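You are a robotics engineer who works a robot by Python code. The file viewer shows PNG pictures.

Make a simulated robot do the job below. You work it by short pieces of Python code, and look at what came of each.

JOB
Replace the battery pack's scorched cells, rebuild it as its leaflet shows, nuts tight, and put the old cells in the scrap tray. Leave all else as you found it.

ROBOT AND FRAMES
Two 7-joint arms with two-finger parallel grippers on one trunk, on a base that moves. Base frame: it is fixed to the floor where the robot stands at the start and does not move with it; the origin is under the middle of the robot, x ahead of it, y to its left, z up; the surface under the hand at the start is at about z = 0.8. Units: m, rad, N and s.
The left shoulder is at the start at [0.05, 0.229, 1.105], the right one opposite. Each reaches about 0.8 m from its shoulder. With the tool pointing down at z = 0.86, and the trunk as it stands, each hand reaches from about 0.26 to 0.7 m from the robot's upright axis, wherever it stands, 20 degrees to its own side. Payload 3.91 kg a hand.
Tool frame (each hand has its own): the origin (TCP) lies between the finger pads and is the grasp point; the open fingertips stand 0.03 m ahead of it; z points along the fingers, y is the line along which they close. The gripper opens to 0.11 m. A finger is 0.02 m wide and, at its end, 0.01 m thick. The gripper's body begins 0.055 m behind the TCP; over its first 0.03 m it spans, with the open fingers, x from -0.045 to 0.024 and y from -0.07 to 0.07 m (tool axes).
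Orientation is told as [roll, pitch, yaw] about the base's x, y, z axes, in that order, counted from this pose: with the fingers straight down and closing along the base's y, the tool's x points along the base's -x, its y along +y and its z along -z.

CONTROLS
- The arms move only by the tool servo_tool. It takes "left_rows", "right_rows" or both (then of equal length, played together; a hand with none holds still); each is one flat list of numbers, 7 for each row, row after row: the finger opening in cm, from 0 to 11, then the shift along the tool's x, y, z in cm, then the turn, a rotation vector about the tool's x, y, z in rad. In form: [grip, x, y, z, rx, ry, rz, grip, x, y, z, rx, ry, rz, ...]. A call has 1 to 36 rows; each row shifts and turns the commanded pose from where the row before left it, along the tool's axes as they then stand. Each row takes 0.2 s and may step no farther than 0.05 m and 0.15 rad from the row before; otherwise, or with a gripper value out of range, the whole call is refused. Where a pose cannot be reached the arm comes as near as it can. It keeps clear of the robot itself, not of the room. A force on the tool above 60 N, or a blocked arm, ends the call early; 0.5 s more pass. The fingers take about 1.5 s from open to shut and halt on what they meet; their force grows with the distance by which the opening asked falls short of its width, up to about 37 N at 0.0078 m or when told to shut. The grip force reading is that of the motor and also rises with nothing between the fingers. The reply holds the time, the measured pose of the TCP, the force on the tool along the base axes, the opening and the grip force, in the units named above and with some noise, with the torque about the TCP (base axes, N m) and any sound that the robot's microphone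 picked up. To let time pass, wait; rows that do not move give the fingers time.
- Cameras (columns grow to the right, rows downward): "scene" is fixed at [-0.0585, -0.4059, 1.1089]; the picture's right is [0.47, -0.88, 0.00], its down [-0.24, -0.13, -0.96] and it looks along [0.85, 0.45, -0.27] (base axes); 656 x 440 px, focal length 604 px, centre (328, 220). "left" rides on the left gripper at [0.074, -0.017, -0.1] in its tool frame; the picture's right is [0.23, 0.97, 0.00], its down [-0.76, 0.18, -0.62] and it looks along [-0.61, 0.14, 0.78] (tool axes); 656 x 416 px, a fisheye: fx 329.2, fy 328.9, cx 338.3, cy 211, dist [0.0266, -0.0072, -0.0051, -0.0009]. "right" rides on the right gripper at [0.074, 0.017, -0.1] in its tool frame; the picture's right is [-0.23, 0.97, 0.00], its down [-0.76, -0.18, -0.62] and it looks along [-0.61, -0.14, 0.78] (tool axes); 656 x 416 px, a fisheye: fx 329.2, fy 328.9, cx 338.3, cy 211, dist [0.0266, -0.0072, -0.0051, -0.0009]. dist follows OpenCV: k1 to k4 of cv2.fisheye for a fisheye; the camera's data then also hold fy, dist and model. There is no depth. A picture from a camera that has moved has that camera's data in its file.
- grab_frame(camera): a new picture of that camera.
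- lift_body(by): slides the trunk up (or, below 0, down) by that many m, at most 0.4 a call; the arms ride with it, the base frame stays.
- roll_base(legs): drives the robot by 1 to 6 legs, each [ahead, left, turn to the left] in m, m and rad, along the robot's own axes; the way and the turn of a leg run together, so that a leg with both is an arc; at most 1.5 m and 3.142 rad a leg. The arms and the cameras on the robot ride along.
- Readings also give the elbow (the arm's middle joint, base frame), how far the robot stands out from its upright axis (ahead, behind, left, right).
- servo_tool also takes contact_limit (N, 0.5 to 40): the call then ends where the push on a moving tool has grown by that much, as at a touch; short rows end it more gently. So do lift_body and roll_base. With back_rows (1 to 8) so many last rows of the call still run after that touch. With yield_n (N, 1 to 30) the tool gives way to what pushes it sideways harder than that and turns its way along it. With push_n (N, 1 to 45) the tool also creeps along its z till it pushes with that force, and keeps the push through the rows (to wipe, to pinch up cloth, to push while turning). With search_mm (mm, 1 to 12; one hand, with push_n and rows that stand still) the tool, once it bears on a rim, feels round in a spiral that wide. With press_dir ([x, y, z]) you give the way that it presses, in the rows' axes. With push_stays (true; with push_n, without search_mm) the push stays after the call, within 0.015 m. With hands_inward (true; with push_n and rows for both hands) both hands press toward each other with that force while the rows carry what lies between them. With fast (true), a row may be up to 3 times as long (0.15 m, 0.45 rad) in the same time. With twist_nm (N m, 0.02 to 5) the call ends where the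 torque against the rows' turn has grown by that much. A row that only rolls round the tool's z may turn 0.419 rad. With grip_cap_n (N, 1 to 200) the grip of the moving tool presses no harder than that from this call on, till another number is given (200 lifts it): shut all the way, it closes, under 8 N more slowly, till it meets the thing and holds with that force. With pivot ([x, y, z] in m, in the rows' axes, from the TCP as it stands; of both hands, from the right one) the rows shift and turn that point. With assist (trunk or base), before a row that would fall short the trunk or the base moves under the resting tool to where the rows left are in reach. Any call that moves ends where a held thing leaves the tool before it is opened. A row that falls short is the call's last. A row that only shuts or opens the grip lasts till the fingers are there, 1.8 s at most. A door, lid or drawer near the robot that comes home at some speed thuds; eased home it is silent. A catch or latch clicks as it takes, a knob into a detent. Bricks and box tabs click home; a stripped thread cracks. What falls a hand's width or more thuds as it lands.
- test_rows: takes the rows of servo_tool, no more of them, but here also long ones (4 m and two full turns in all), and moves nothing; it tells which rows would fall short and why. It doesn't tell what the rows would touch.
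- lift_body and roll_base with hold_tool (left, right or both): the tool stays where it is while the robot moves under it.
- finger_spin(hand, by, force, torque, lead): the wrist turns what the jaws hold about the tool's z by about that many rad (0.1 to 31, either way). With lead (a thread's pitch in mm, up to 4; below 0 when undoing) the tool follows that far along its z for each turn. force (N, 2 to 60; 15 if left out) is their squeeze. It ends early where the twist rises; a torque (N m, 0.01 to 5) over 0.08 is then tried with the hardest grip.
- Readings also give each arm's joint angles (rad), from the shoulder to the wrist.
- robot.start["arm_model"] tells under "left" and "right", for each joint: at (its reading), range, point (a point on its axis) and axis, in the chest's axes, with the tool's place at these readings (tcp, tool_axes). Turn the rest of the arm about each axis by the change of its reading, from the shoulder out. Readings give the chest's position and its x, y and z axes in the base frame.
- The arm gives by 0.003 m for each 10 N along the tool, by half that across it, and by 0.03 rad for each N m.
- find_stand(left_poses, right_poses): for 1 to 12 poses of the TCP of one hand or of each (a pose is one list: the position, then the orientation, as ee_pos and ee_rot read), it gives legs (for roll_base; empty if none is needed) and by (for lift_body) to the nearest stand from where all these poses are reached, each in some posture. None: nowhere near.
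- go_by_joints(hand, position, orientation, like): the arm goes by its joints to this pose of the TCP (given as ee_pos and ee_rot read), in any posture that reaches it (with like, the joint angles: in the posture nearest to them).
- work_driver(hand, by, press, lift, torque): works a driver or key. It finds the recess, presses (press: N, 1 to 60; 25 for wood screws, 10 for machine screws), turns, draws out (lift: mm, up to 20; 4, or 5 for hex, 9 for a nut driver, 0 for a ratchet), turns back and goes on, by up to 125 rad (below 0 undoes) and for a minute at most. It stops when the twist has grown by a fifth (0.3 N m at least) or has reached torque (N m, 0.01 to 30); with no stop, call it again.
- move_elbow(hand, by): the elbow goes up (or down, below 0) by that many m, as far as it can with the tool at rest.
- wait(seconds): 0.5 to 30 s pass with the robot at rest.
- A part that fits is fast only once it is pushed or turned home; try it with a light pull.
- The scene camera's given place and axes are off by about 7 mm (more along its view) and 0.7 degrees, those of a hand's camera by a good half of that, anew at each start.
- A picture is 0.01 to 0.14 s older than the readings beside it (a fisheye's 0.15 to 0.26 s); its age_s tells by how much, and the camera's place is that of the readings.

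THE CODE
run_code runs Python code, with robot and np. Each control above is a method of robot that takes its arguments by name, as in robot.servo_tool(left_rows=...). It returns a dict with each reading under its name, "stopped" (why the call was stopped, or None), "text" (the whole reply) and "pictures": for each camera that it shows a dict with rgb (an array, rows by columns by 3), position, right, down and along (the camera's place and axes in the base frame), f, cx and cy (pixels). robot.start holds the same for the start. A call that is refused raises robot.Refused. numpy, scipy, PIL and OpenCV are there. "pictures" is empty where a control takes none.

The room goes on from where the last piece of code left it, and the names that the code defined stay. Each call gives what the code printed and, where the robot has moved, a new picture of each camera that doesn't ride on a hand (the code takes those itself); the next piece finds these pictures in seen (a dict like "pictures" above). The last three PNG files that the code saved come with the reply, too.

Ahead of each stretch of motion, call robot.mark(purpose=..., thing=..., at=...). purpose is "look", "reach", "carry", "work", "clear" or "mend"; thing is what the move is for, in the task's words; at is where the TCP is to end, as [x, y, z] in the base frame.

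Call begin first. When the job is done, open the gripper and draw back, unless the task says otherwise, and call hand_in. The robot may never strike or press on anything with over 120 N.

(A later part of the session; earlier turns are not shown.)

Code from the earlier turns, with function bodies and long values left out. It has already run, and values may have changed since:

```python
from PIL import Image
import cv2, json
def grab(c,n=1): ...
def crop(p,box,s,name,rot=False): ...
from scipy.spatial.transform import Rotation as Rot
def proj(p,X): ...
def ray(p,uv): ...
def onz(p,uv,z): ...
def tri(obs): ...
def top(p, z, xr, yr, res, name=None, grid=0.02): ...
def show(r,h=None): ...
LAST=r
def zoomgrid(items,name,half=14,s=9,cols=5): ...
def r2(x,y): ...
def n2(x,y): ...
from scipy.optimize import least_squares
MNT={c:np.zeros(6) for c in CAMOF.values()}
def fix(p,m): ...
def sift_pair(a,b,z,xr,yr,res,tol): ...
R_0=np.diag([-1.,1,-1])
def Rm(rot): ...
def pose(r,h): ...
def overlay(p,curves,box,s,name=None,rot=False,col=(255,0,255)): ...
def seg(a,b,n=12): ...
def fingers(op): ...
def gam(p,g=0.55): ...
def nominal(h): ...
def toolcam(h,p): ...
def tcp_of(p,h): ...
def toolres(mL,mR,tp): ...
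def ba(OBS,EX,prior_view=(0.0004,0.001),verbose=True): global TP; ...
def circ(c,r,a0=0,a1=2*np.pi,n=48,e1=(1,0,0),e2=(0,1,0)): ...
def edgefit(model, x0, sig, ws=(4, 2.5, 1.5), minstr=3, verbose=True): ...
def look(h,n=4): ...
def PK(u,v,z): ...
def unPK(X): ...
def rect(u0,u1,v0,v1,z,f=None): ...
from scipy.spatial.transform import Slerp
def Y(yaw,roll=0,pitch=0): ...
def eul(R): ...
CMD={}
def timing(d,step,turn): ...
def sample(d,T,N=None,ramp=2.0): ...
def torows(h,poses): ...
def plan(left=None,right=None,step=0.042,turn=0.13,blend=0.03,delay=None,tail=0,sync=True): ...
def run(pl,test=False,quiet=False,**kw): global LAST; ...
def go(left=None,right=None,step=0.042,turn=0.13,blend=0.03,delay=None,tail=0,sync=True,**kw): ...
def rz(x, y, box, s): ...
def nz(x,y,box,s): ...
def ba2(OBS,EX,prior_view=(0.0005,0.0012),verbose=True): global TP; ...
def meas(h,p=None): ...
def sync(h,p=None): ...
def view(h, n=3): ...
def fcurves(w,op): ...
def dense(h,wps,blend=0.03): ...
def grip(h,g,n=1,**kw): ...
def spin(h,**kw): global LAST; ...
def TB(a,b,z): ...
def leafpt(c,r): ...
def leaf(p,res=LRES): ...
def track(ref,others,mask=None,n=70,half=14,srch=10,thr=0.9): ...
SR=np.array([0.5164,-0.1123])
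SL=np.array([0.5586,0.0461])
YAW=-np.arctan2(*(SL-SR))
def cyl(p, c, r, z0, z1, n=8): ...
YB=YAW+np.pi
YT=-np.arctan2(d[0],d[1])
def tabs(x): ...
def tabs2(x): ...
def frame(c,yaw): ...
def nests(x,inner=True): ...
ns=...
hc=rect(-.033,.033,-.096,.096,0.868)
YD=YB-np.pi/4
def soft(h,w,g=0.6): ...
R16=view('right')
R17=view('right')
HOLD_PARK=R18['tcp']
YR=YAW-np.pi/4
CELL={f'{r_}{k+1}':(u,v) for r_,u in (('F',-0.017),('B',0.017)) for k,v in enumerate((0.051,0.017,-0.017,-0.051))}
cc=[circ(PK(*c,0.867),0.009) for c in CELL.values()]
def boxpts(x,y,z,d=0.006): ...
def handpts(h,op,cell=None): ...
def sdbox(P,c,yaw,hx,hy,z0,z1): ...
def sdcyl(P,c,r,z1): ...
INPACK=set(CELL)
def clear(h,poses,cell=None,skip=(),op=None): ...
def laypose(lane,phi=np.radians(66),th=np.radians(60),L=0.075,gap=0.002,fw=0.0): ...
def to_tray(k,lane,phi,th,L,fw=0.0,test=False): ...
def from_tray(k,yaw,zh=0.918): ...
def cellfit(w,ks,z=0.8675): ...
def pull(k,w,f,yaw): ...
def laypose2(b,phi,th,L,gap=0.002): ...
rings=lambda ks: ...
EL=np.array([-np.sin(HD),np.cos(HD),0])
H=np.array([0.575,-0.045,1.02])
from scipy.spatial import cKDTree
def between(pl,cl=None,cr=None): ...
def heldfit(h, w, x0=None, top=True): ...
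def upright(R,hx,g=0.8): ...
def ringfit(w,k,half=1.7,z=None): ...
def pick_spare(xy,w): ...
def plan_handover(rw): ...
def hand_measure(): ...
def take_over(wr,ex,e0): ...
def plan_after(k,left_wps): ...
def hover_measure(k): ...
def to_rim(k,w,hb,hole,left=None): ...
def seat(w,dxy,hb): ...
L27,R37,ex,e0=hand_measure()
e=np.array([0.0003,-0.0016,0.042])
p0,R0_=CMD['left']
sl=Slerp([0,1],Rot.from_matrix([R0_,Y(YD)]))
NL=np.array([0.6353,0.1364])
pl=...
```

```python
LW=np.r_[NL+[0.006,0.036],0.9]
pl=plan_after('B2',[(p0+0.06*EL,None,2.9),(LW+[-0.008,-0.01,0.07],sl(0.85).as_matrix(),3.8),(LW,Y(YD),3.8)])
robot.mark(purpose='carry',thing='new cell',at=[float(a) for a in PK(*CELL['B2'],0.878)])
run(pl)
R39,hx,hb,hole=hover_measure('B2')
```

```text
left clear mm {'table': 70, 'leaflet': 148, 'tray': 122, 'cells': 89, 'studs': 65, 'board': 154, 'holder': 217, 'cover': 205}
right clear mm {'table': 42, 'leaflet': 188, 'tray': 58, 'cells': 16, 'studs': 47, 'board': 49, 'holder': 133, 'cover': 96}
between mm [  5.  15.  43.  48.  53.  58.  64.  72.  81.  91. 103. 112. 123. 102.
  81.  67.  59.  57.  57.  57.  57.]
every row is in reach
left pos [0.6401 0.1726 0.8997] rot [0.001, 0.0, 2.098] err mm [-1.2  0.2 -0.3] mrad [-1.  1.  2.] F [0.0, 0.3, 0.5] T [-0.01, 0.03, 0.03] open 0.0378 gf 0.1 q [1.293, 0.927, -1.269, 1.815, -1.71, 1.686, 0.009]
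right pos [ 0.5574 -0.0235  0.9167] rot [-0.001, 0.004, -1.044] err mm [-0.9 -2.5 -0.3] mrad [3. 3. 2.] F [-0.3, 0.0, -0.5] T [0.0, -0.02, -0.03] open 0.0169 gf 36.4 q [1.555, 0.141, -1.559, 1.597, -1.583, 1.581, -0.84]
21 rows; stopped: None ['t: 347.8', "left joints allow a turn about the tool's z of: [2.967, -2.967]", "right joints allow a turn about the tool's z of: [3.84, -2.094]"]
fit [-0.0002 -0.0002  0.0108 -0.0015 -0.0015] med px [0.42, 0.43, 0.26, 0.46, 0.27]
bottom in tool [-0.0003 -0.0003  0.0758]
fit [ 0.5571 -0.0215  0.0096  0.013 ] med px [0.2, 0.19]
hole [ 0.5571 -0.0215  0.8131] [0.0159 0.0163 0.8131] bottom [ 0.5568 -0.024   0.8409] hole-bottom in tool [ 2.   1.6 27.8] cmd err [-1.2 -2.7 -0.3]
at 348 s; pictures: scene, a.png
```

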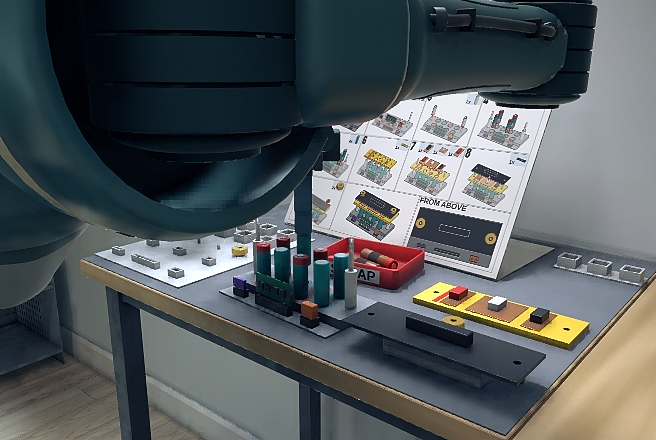

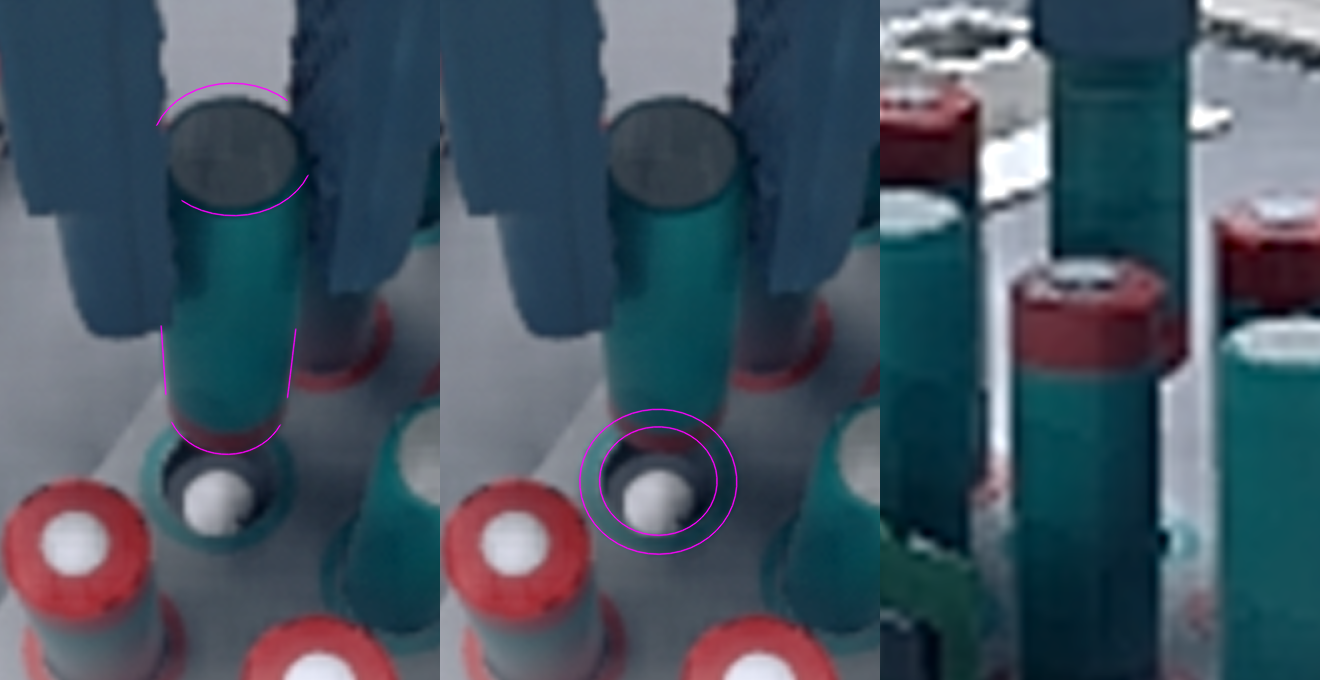

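```python
R40,d=to_rim('B2',R39,hb,hole)
L28=view('left')
overlay(gam(L28,0.8),[circ(R40['tcp'][0]+R40['tcp'][1]@hb,0.009)],(480,120,656,280),5,'b.png',True);
```

```text
right pos [ 0.5581 -0.0199  0.8929] rot [-0.001, 0.004, -1.044] err mm [ 0.9  1.1 -1. ] mrad [3. 3. 2.] F [-0.6, 0.2, -0.3] T [0.02, -0.01, 0.02] open 0.0169 gf 37.3 q [1.518, 0.131, -1.59, 1.588, -1.62, 1.545, -0.838]
5 rows; stopped: None ['t: 348.9', "right joints allow a turn about the tool's z of: [3.84, -2.094]"]
fit [ 0.5588 -0.0204  0.0096  0.0131] med px [0.24, 0.2]
hole-bottom in tool [-0.7  0.9  3.9]
at 349 s; pictures: scene, a.png, b.png
```

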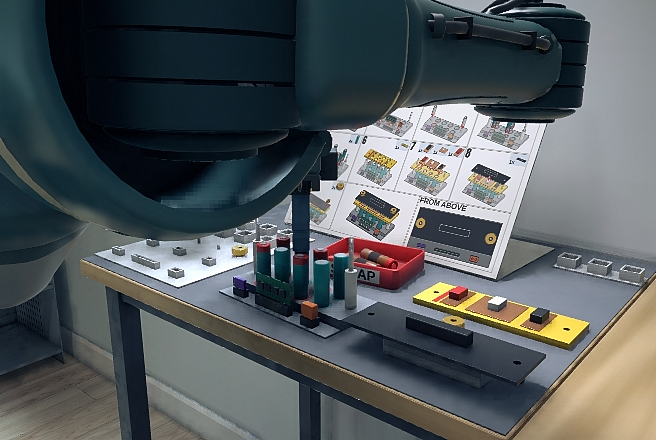

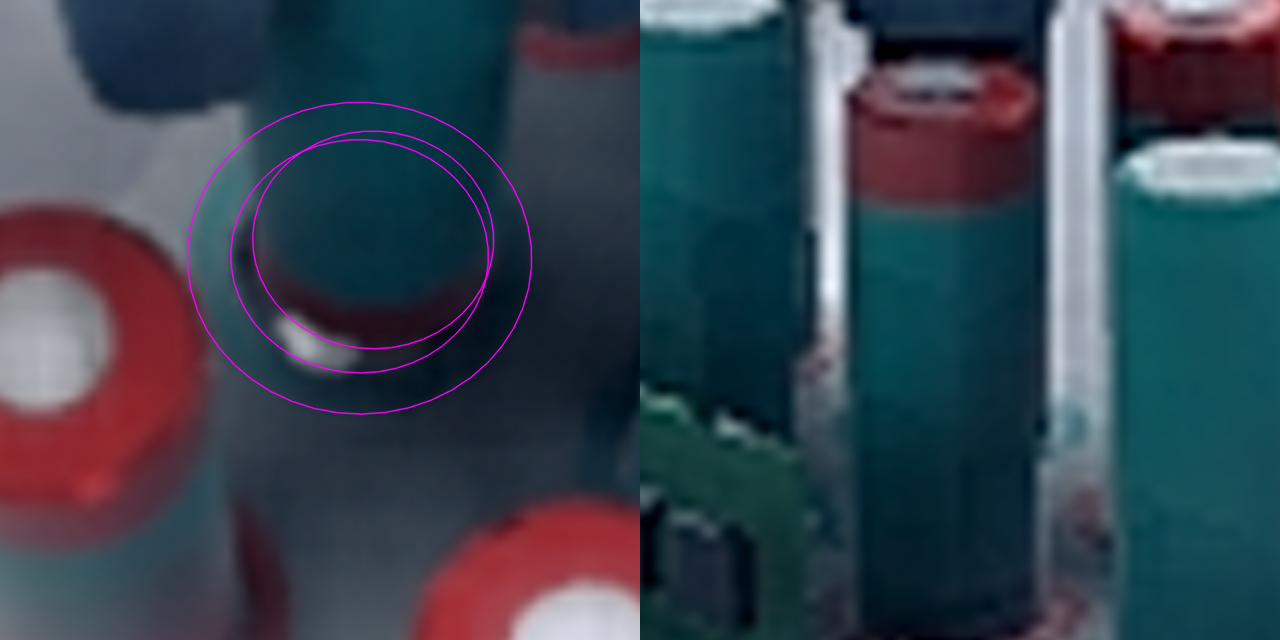

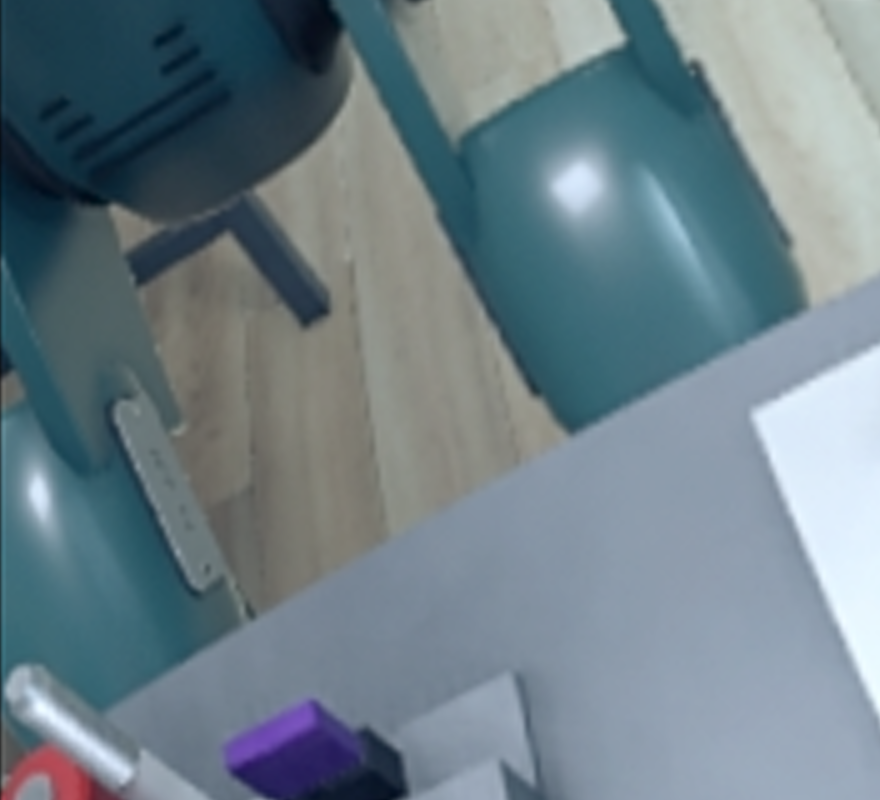

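```python
R41=seat(R40,(0.0,0.0009),hb)
zb=(R41['tcp'][0]+R41['tcp'][1]@hb)[2]; assert zb<0.806
CMD['right']=R41['tcp']
robot.mark(purpose='clear',thing='new cell',at=[float(a) for a in CMD['right'][0]+[0,0,0.08]])
grip('right',2.9,1,quiet=True)
p0=CMD['right'][0]; hp,hR=HOLD_PARK; print(hp,eul(hR))
pl=plan(right=[(p0+[0,0,0.075],None,2.9),(np.r_[hp[:2]+[-0.005,0.02],0.945],Y(YT-0.1)),(np.r_[hp[:2],0.868],Y(YT))],blend=0.025,tail=2)
clear('right',pl['right']); INPACK.add('B2')
robot.mark(purpose='reach',thing='cell holder with bus bars',at=[float(a) for a in hp])
run(pl)
R42=view('right'); S13=fix(grab('scene',8),MNT['scene']); L29=view('left')
def holdercurves(F,z,tabs=(-1,0,1)):
    return [c for k in tabs for c in rect(-.012,.012,k*.0508-.0066,k*.0508+.0066,z+0.0113,F)]+rect(-.033,.033,-.096,.096,z,F)+[circ(F(0,s*0.082,z),0.0035) for s in (1,-1)]
hq=edgefit(lambda x:[(R42,c) for c in holdercurves(frame(x[:2],x[2]),0.8068)],[hp[0],hp[1],YT],[.003,.003,.02],ws=(3,2,1.2)); print(R42['tcp'][0])
overlay(gam(S13,0.8),cc,(240,225,370,325),9,'a.png')
overlay(gam(R42,0.8),holdercurves(frame(hq[:2],hq[2]),0.8068),(0,0,656,416),2,'b.png',True);
```

```text
right pos [ 0.5591 -0.0194  0.8812] rot [-0.008, 0.004, -1.043] err mm [0.2 0.2 4.9] mrad [-3.  6.  1.] F [0.1, 0.2, 0.3] T [-0.02, 0.04, -0.01] open 0.0169 gf 37.0 q [1.499, 0.124, -1.606, 1.573, -1.635, 1.529, -0.845]
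6 rows; stopped: stopped in row 6 (right hand): the force on the tool changed by as much as was asked; the commanded pose now lies on the row's line, as far along as the tool got ['t: 350.7', "right joints allow a turn about the tool's z of: [3.84, -2.094]", "stopped in row 6 (right hand): the force on the tool changed by as much as was asked; the commanded pose now lies on the row's line, as far along as the tool got"]
bottom [ 0.5589 -0.02    0.8047]
[ 0.61309486 -0.25796061  0.83964005] [ 0.00200313 -0.00166332 -0.19979165]
right clear mm {'table': 38, 'leaflet': 93, 'tray': 49, 'cells': 4, 'studs': 39, 'board': 38, 'holder': 18, 'cover': 88}
right pos [ 0.6125 -0.2582  0.8664] rot [-0.001, -0.009, -0.198] err mm [-0.6 -0.2 -1.6] mrad [-3. -9. -0.] F [-0.2, -0.1, -0.4] T [0.01, 0.01, -0.01] open 0.0289 gf 0.2 q [1.454, 0.637, -1.56, 1.532, -1.67, 1.503, -2.243]
14 rows; stopped: None ['t: 354.1', "right joints allow a turn about the tool's z of: [5.236, -0.698]"]
fit [ 0.6109 -0.2582 -0.2007] med px [0.31, 0.52, 0.18, 0.49, 0.38, 0.34, 0.41, 0.13, 0.18, 0.47, 0.18, 0.64, 0.41, 0.16, 0.79, 0.25, 0.38, 0.35]
[ 0.61293874 -0.25875156  0.86699463]
at 354 s; pictures: scene, a.png, b.png
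```

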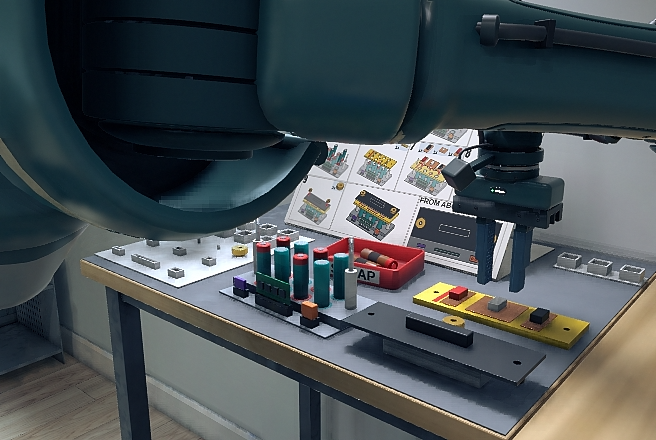

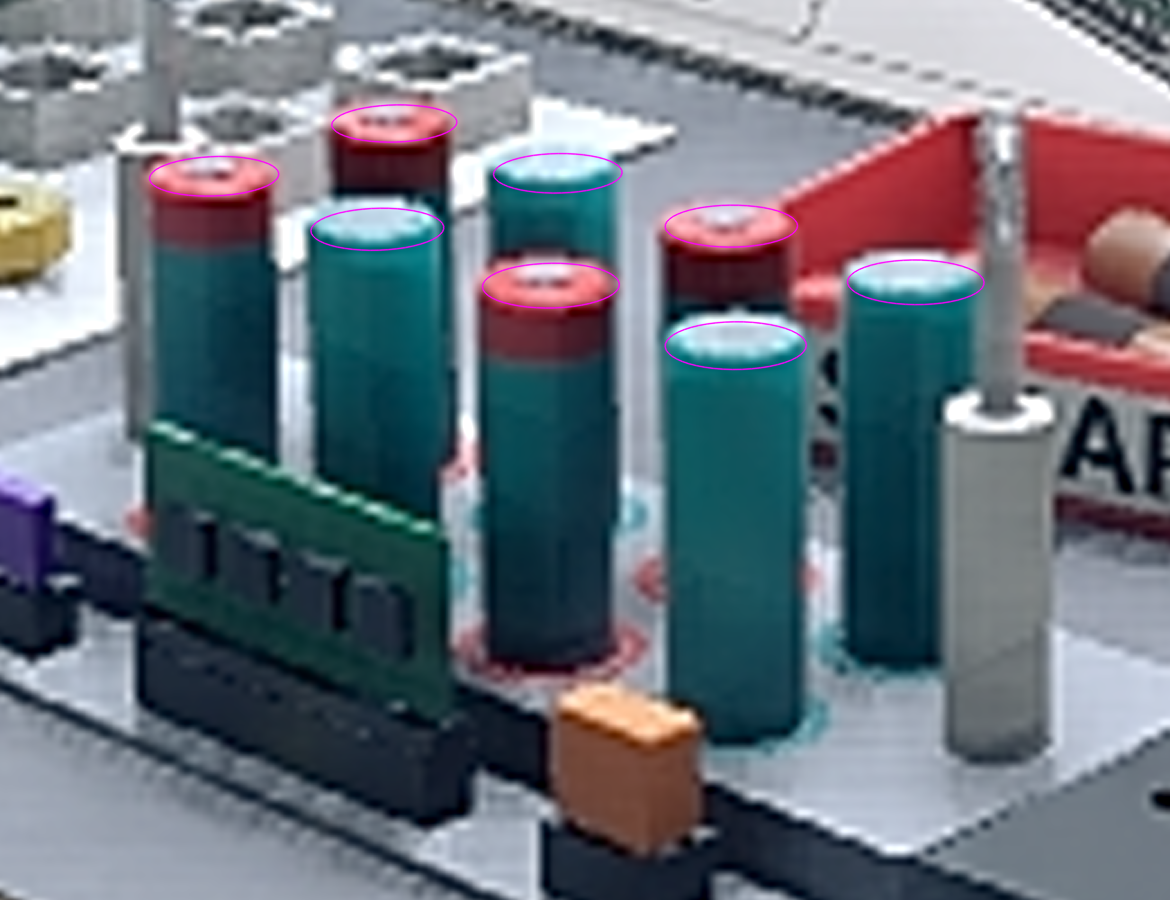

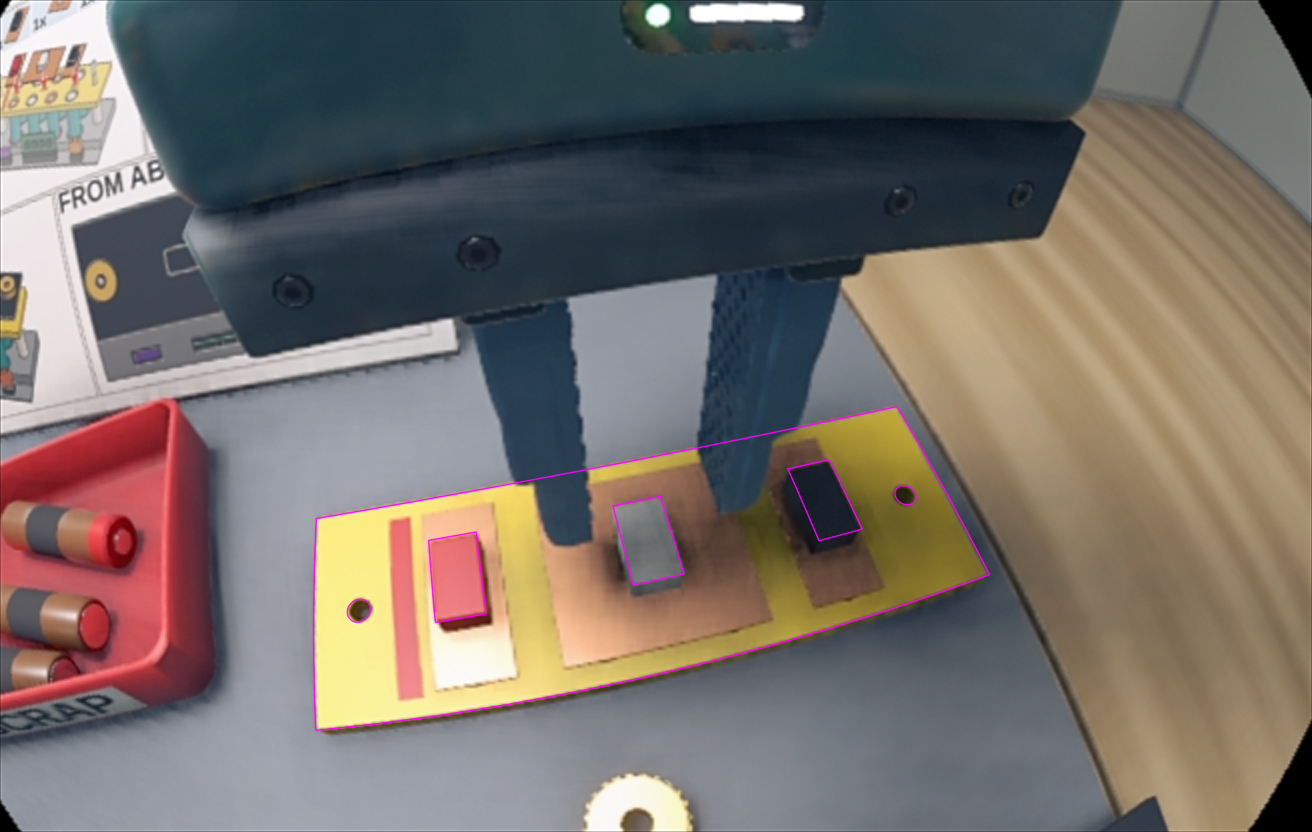

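```python
soft('right',R42,0.7)
go(right=[([0.6118,-0.2582,0.8395],Y(YT))],step=0.014)
grip('right',0,1)
R43=view('right'); soft('right',R43,0.5); print(R43['tcp'][0],eul(R43['tcp'][1]))
def platefit(w,curves,x0,sig=(.002,.002,.002,.01,.01,.01)):
    # pose of a held plate in the tool frame; plate axes: u away, v left, z up, origin on its top face
    q=fix(toolcam('right',w),MNT['right'])
    def F(x):
        Rr=Rot.from_rotvec(x[3:6]).as_matrix()@R_0.T
        return lambda u,v,z: x[:3]+Rr@np.array([u,v,z])
    x=edgefit(lambda x:[(q,c) for c in curves(F(x))],x0,sig,ws=(3,2,1.2),verbose=False); print('plate in tool',(x*1e3).round(1))
    return x,q,curves(F(x))
def circF(F,u,v,z,r,n=30): return np.array([F(u+r*np.cos(a),v+r*np.sin(a),z) for a in np.linspace(0,2*np.pi,n)])
hcur=lambda F:[c for k in (-1,1) for c in rect(-.012,.012,k*.0508-.0066,k*.0508+.0066,0.0113,F)]+rect(-.033,.033,-.096,.096,0,F)+[circF(F,0,s*0.082,0,0.0035) for s in (1,-1)]
x_on,_,_=platefit(R16,hcur,[0,0,0.034,0,0,0]); x_17,_,_=platefit(R17,hcur,[0,0,0.034,0,0,0])
xh,q,cu=platefit(R43,hcur,[0,0,0.033,0,0,0])
p0=CMD['right'][0]; hov=PK(0,0,0.957)
robot.mark(purpose='carry',thing='cell holder with bus bars',at=[float(a) for a in PK(0,0,0.902)])
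go(right=[(np.r_[p0[:2],0.93],None,0),(PK(0.02,-0.12,0.975),Y((YT+YAW)/2)),(PK(0,-0.005,0.975),Y(YAW)),(hov,Y(YAW))],blend=0.03,step=0.036,tail=2)
R44=view('right'); S14=fix(grab('scene',6),MNT['scene']); L30=view('left')
xh,q,cu=platefit(R44,hcur,xh); print(unPK(R44['tcp'][0]),eul(R44['tcp'][1]))
st=[circ(np.r_[s,z],0.0025) for s in (SR,SL) for z in (0.901,0.861)]
overlay(gam(R44,0.8),st+cc,(0,0,656,416),2,'a.png',True)
overlay(gam(S14,0.8),st,(220,160,400,320),6,'b.png');
```

```text
right pos [ 0.6105 -0.2555  0.8383] rot [0.0, 0.004, -0.201] err mm [-1.3  2.7 -1.2] mrad [ 1.  4. -3.] F [-0.2, 0.1, 0.5] T [-0.01, -0.01, -0.04] open 0.0289 gf 0.1 q [1.407, 0.627, -1.578, 1.513, -1.695, 1.463, -2.243]
4 rows; stopped: None ['t: 355.2', "right joints allow a turn about the tool's z of: [5.236, -0.698]"]
right pos [ 0.6104 -0.2556  0.8384] rot [0.0, 0.004, -0.201] err mm [-1.4  2.6 -1.1] mrad [ 1.  4. -3.] F [-1.3, 0.1, 1.0] T [0.01, 0.0, 0.0] open 0.0125 gf 36.8 q [1.408, 0.627, -1.578, 1.515, -1.695, 1.463, -2.243]
1 rows; stopped: None ['t: 356.1', "right joints allow a turn about the tool's z of: [5.236, -0.698]"]
[ 0.61024722 -0.25640232  0.83924994] [-4.45290492e-05  4.05798466e-03 -2.01413321e-01]
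plate in tool [ 1.2 -0.1 33.1  3.7  4.8  4.3]
plate in tool [ 1.2 -0.2 33.2  2.3  2.8  3.7]
plate in tool [-1.7 -0.1 33.2  2.7  0.9  2. ]
right pos [ 0.5362 -0.0325  0.9595] rot [0.001, -0.004, -0.259] err mm [-1.3  0.6  2.5] mrad [-0. -4.  1.] F [0.6, -0.6, -1.5] T [0.01, 0.01, -0.03] open 0.0125 gf 36.8 q [1.62, 0.19, -1.497, 1.705, -1.515, 1.646, -1.564]
14 rows; stopped: None ['t: 359.0', "right joints allow a turn about the tool's z of: [4.538, -1.396]"]
plate in tool [-1.8 -0.1 33.2  3.3  1.7  2.6]
[-6.74392750e-04 -6.08644169e-04  9.58371638e-01] [ 0.00079694 -0.00372143 -0.25943093]
at 359 s; pictures: scene, a.png, b.png
```

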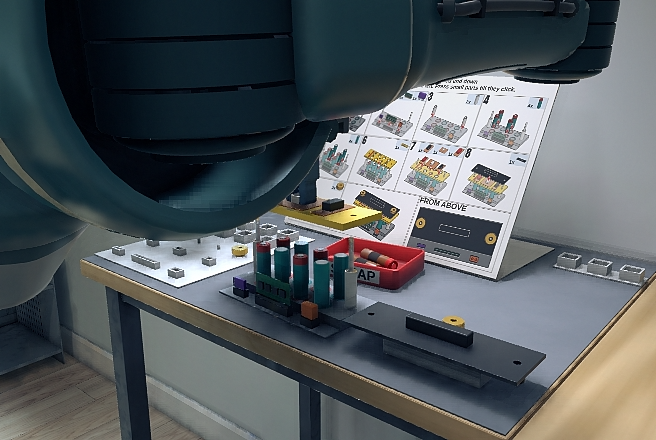

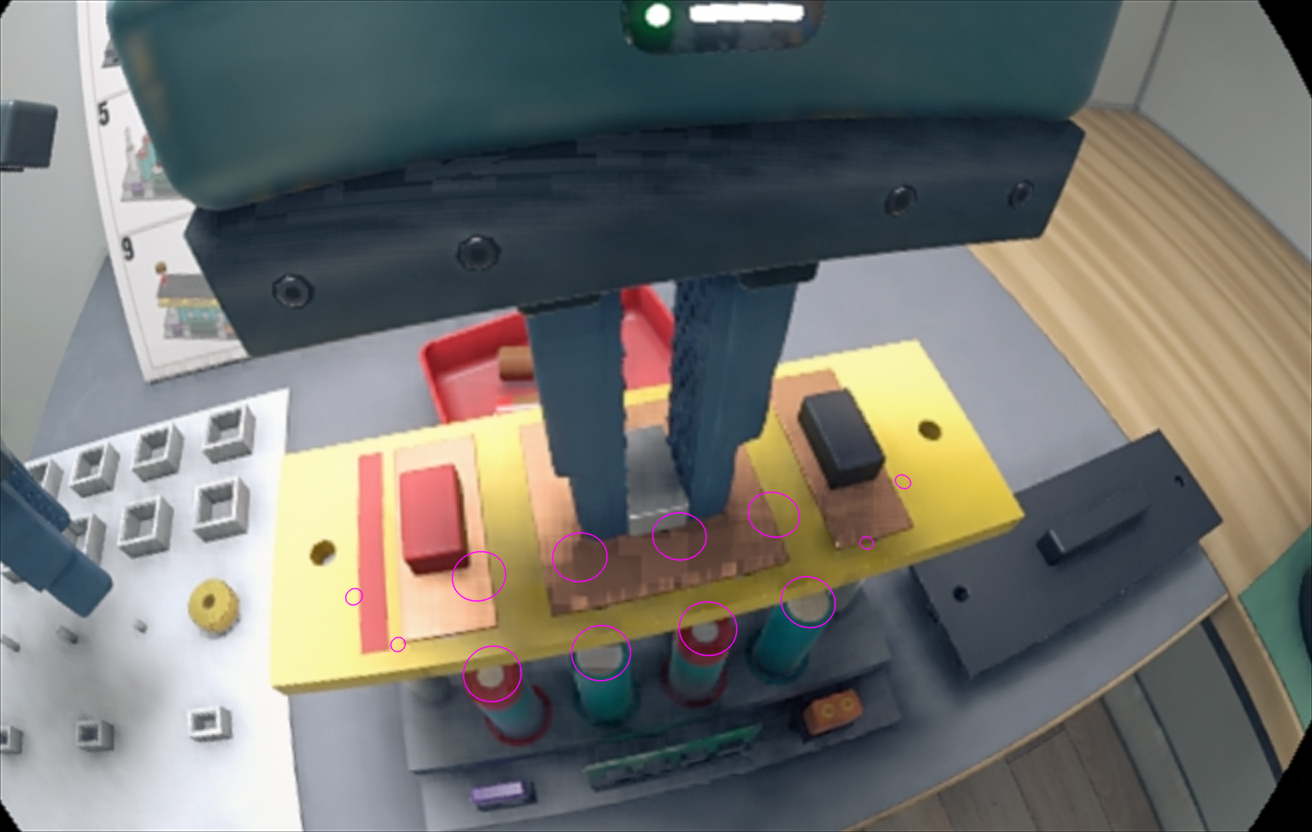

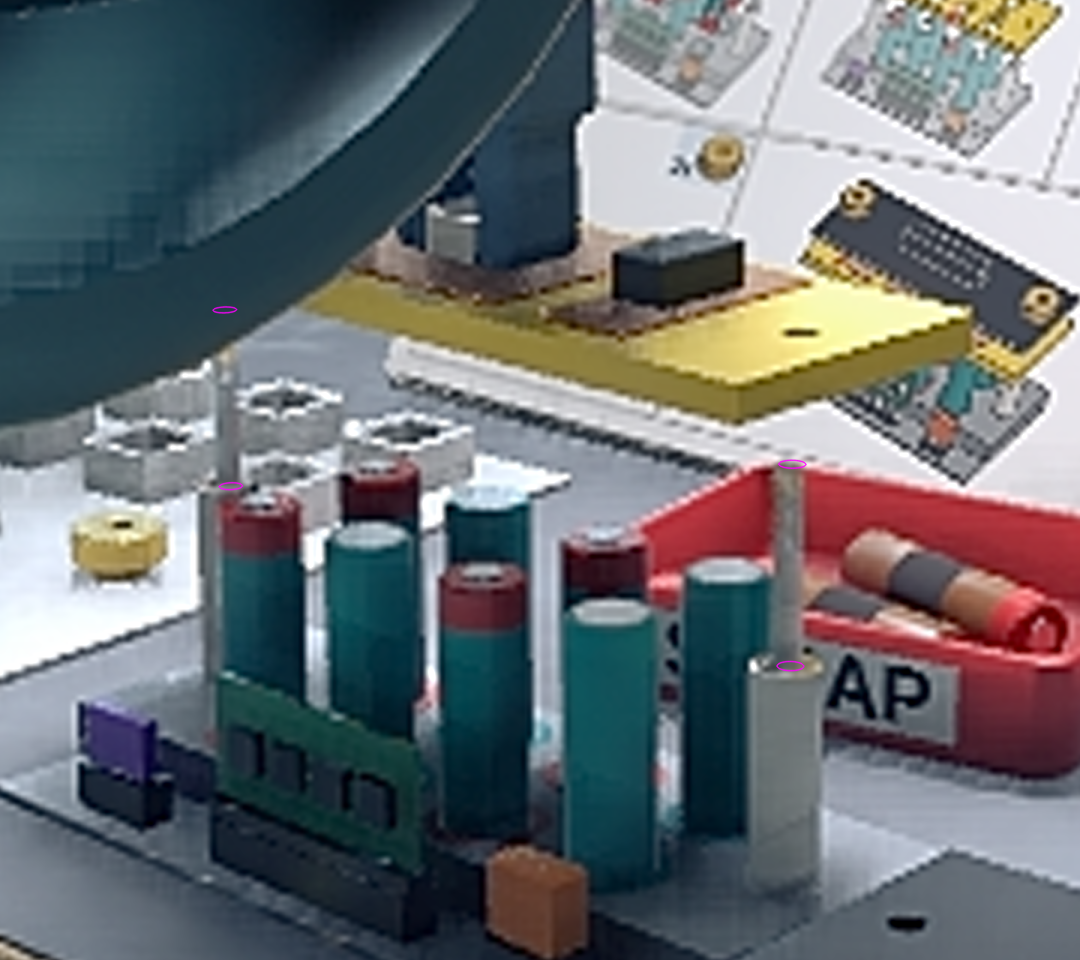

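```python
def patch(w,X,half,res=0.0004):
    g=np.arange(-half,half+1)*res; P=np.stack(np.broadcast_arrays(X[0]+g[:,None],X[1]+g[None,:],X[2]),-1); uv=proj(w,P).astype(np.float32)
    if uv.min()<1 or uv[...,0].max()>654 or uv[...,1].max()>w['rgb'].shape[0]-2: return None
    return cv2.remap(np.log(w['f32']+12).astype(np.float32),uv[...,0],uv[...,1],cv2.INTER_CUBIC)
def locate(ref,w,LM,half=24,srch=12,verbose=True):
    obs=[]
    for X in LM:
        a=patch(ref,X,half); b=patch(w,X,half+srch)
        if a is None or b is None: continue
        hp_=lambda im: cv2.GaussianBlur(im,(0,0),1.2)-cv2.GaussianBlur(im,(0,0),7)
        m=cv2.matchTemplate(hp_(b),hp_(patch(ref,X,half+srch))[srch:-srch,srch:-srch] if patch(ref,X,half+srch) is not None else hp_(a),cv2.TM_CCOEFF_NORMED); j,i=np.unravel_index(m.argmax(),m.shape)
        if m[j,i]<0.7 or not(0<i<2*srch and 0<j<2*srch): continue
        di=0.5*(m[j,i-1]-m[j,i+1])/(m[j,i-1]-2*m[j,i]+m[j,i+1]); dj=0.5*(m[j-1,i]-m[j+1,i])/(m[j-1,i]-2*m[j,i]+m[j+1,i])
        obs.append((X,proj(w,X+np.array([j-srch+dj,i-srch+di,0])*0.0004)))
    t,R=w['tcp']
    def mv(x):
        Q=Rot.from_rotvec(x[3:]).as_matrix(); q=dict(w,position=t+x[:3]+Q@(w['position']-t),right=Q@w['right'],down=Q@w['down'],along=Q@w['along']); q['tcp']=(t+x[:3],Q@R); return q
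    X=np.array([o[0] for o in obs]); U=np.array([o[1] for o in obs]); sg=np.array([.0015]*3+[.0015]*3)
    def res(x):
        e=((proj(mv(x),X)-U)/0.3).ravel(); return np.r_[np.sign(e)*np.sqrt(2*np.log1p(e*e/2)),x/sg]
    s=least_squares(res,np.zeros(6),x_scale=sg)
    if verbose: print('located with',len(obs),'marks: shift',(s.x*1e3).round(1),'px',np.abs(proj(mv(s.x),X)-U).max(1).round(1))
    return mv(s.x)
Fn=frame(ns[:2],ns[2])
LM=[Fn(0,-0.07,0.811),Fn(0,0,0.811),np.r_[NL,0.814],np.array([0.689,0.124,0.814]),np.array([0.699,0.172,0.814]),np.array([0.7375,0.114,0.814]),
    onz(R16,r2(467,778),0.826),onz(R16,r2(885,662),0.83),onz(R16,r2(378,822),0.802),onz(R16,r2(360,745),0.8131),onz(R16,r2(958,685),0.802),onz(R16,r2(947,603),0.8131),onz(R16,r2(580,745),0.838),onz(R16,r2(797,688),0.838),
    onz(R16,r2(1046,622),0.828),onz(R16,r2(1243,413),0.828),onz(R16,r2(1120,475),0.842),onz(R16,r2(1288,460),0.828),onz(R16,r2(1215,364),0.828)]
def studfit(w,s):
    return edgefit(lambda x:[(w,c) for c in cyl(w,x,x[2],0.886,0.899,10)]+[(w,circ([x[0],x[1],0.9005],x[2]*0.9,*(np.arctan2(*(s-w['position'][:2])[::-1])+np.array([-1.2,1.2])),10))],[s[0],s[1],0.0025],[.002,.002,.0003],ws=(3,2,1.2))
R17l=locate(R16,R17,LM); R44l=locate(R17l,R44,LM); R44m=locate(R16,R44,LM)
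def plate_world(w,x):
    t,R=w['tcp']; Rr=Rot.from_rotvec(x[3:6]).as_matrix()@R_0.T; return [unPK(t+R@(x[:3]+Rr@np.array([0,s*0.082,0]))).round(4) for s in (1,-1)]
print('seated',plate_world(R16,x_on)); print('lifted',plate_world(R17l,x_17)); print('now',plate_world(R44l,xh),plate_world(R44m,xh))
sl_,sr_=studfit(R16,SL),studfit(R16,SR); print('studs',unPK(np.r_[sl_[:2],0]).round(4),unPK(np.r_[sr_[:2],0]).round(4))
hs=[circ(np.r_[s[:2],z],0.0025) for s in (sl_,sr_) for z in (0.901,0.869)]
a=overlay(R16,hs,(475,120,535,180),10,None,True); b=overlay(R16,hs,(150,185,210,245),10,None,True); Image.fromarray(np.hstack([a,b])).save('a.png')
```

```text
located with 13 marks: shift [-0.9 -0.2 -1.1 -0.5 -0.2 -0. ] px [0.2 0.1 0.1 0.3 0.2 0.3 0.1 0.2 0.4 0.1 0.3 0.1 0. ]
located with 16 marks: shift [-0.1 -0.1  0.4 -1.   0.2 -0.4] px [0.1 0.2 0.  0.1 0.1 0.3 0.2 0.2 2.1 0.2 0.8 0.2 0.1 0.1 0.1 0.1]
located with 10 marks: shift [-0.2 -0.3  0.5 -0.8  0.  -0.4] px [0.2 0.1 0.4 0.1 0.4 0.2 0.5 0.1 0.1 0.1]
seated [array([3.000e-04, 8.170e-02, 8.687e-01]), array([-5.000e-04, -8.230e-02,  8.692e-01])]
lifted [array([-3.000e-04,  8.130e-02,  9.125e-01]), array([-9.000e-04, -8.270e-02,  9.129e-01])]
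now [array([0.0013, 0.0812, 0.9253]), array([ 0.001 , -0.0828,  0.9259])] [array([0.0013, 0.081 , 0.9254]), array([ 0.001, -0.083,  0.926])]
fit [0.5579 0.0464 0.0028] med px [0.02, 0.03, 0.37]
fit [ 0.5159 -0.1113  0.0029] med px [0.29, 0.19, 0.19]
studs [-0.0007  0.0821  0.    ] [-0.0007 -0.0811  0.    ]
at 359 s; pictures: a.png
```

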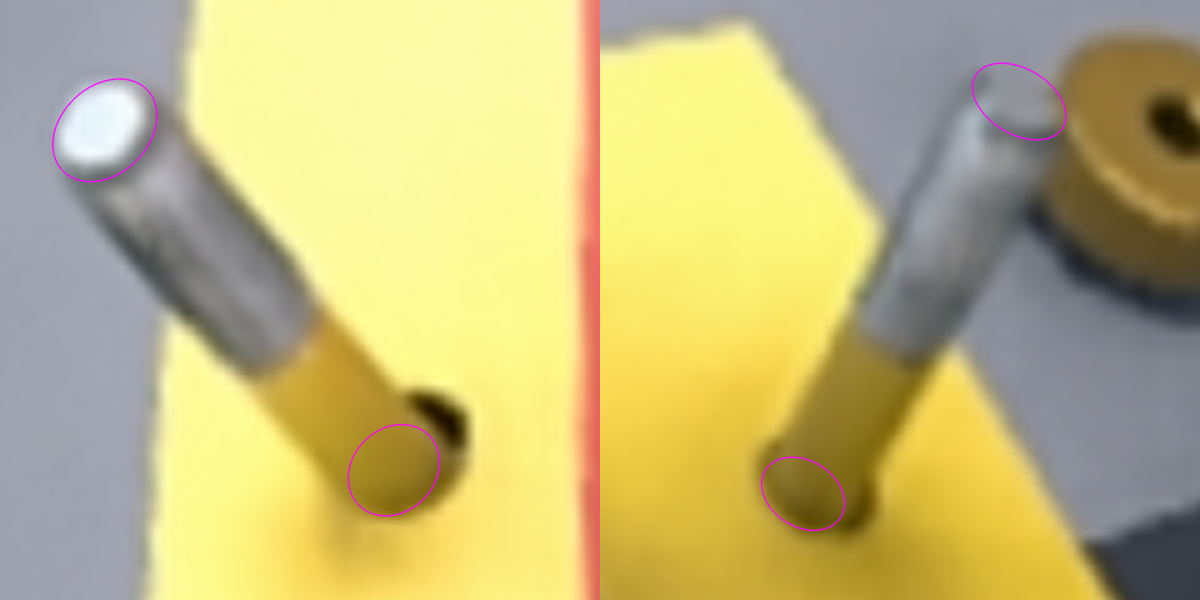

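```python
TGT=PK(-0.0006,0.0002,0)
def plate_target(x,ztop):
    # tool pose that puts the plate level, centred on the studs, with its top face at ztop
    Rr=Rot.from_rotvec(x[3:6]).as_matrix()@R_0.T; R=Rot.from_euler('z',YAW).as_matrix()@Rr.T
    return np.r_[TGT[:2],ztop]-R@x[:3],R
soft('right',R44l,0.4)
tg,Rt=plate_target(xh,0.901+0.007+0.004); print(tg,eul(Rt))
go(right=[(tg,Rt)],step=0.008,tail=1)
R45=locate(R17l,view('right'),LM); print('now',plate_world(R45,xh),eul(R45['tcp'][1]))
S15=fix(grab('scene',6),MNT['scene'])
overlay(gam(S15,0.8),st,(300,195,400,260),10,'b.png');
```

```text
[ 0.53522503 -0.03228488  0.94522186] [ 0.00331285 -0.00170295 -0.25775829]
right pos [ 0.535  -0.0326  0.9471] rot [0.002, -0.006, -0.256] err mm [-0.2 -0.3  1.9] mrad [-2. -4.  2.] F [-0.1, 0.1, -1.2] T [0.01, 0.01, 0.03] open 0.0125 gf 36.9 q [1.599, 0.192, -1.515, 1.714, -1.539, 1.627, -1.559]
5 rows; stopped: None ['t: 360.1', "right joints allow a turn about the tool's z of: [4.538, -1.396]"]
located with 16 marks: shift [ 0.9  0.7  0.6 -0.2  0.7 -1.4] px [0.1 0.1 0.  0.1 0.1 0.1 0.  0.1 0.2 0.2 0.2 0.  0.  0.  0.1 0.1]
now [array([5.00e-04, 8.24e-02, 9.14e-01]), array([ 5.000e-04, -8.160e-02,  9.143e-01])] [ 0.00154113 -0.00475365 -0.25788144]
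at 360 s; pictures: scene, b.png
```

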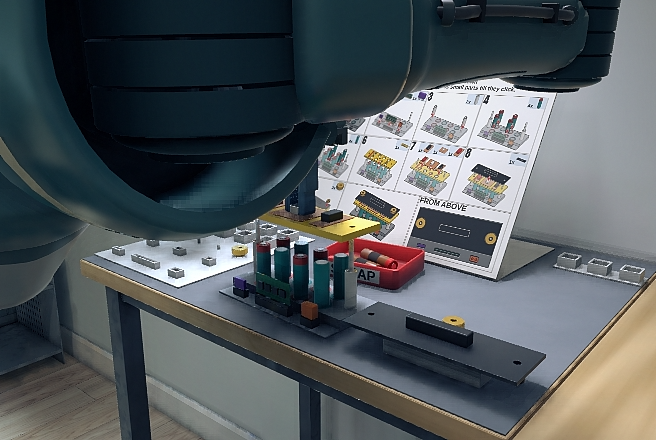

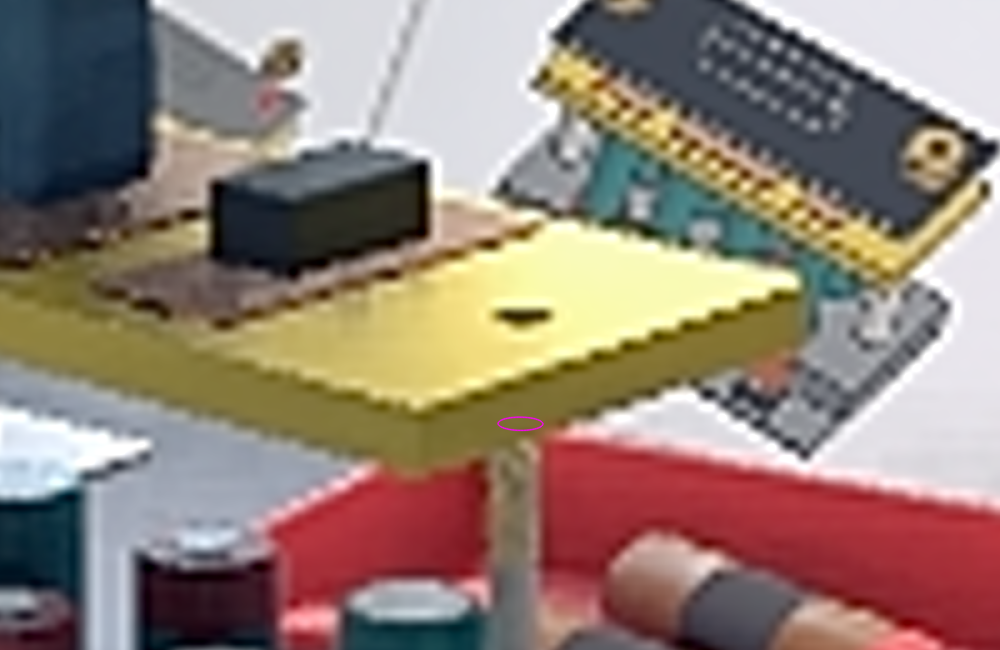

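```python
t,R=R45['tcp']; CMD['right']=(t,R)
d=PK(-0.0011,-0.0001,0)-PK(0,0,0); Rn=Rot.from_euler('y',0.002).as_matrix()@R
p2=t+d; p2[2]=0.8995
r=go(right=[(t+d+[0,0,-0.002],Rn),(p2,Rn)],step=0.005,blend=0.0005,contact_limit=5)
R46=locate(R16,view('right'),LM); xh2,q,cu=platefit(R46,hcur,xh); print('now',plate_world(R46,xh2))
S16=fix(grab('scene',6),MNT['scene'])
overlay(gam(S16,0.8),hc,(220,200,400,320),7,'a.png')
overlay(gam(R46,0.8),hc,(0,0,656,416),2,'b.png',True);
```

```text
right pos [ 0.5345 -0.031   0.901 ] rot [-0.001, -0.007, -0.261] err mm [-0.7  1.1  1.5] mrad [-3. -4. -3.] F [0.8, -0.5, 0.7] T [-0.01, 0.0, -0.03] open 0.0125 gf 36.0 q [1.531, 0.192, -1.578, 1.717, -1.616, 1.562, -1.553]
12 rows; stopped: stopped in row 12 (right hand): the force on the tool changed by as much as was asked; the commanded pose now lies on the row's line, as far along as the tool got ['t: 363.1', "right joints allow a turn about the tool's z of: [4.538, -1.396]", "stopped in row 12 (right hand): the force on the tool changed by as much as was asked; the commanded pose now lies on the row's line, as far along as the tool got"]
located with 15 marks: shift [ 0.8 -0.7  0.7  0.1  1.  -0.2] px [0.1 0.2 0.1 0.1 0.6 0.2 0.4 0.1 0.5 0.4 0.3 0.2 0.1 0.1 0.2]
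plate in tool [-1.7 -0.2 33.1  3.1  3.8  2. ]
now [array([-0.001 ,  0.0823,  0.8686]), array([-0.0014, -0.0817,  0.8691])]
at 363 s; pictures: scene, a.png, b.png
```

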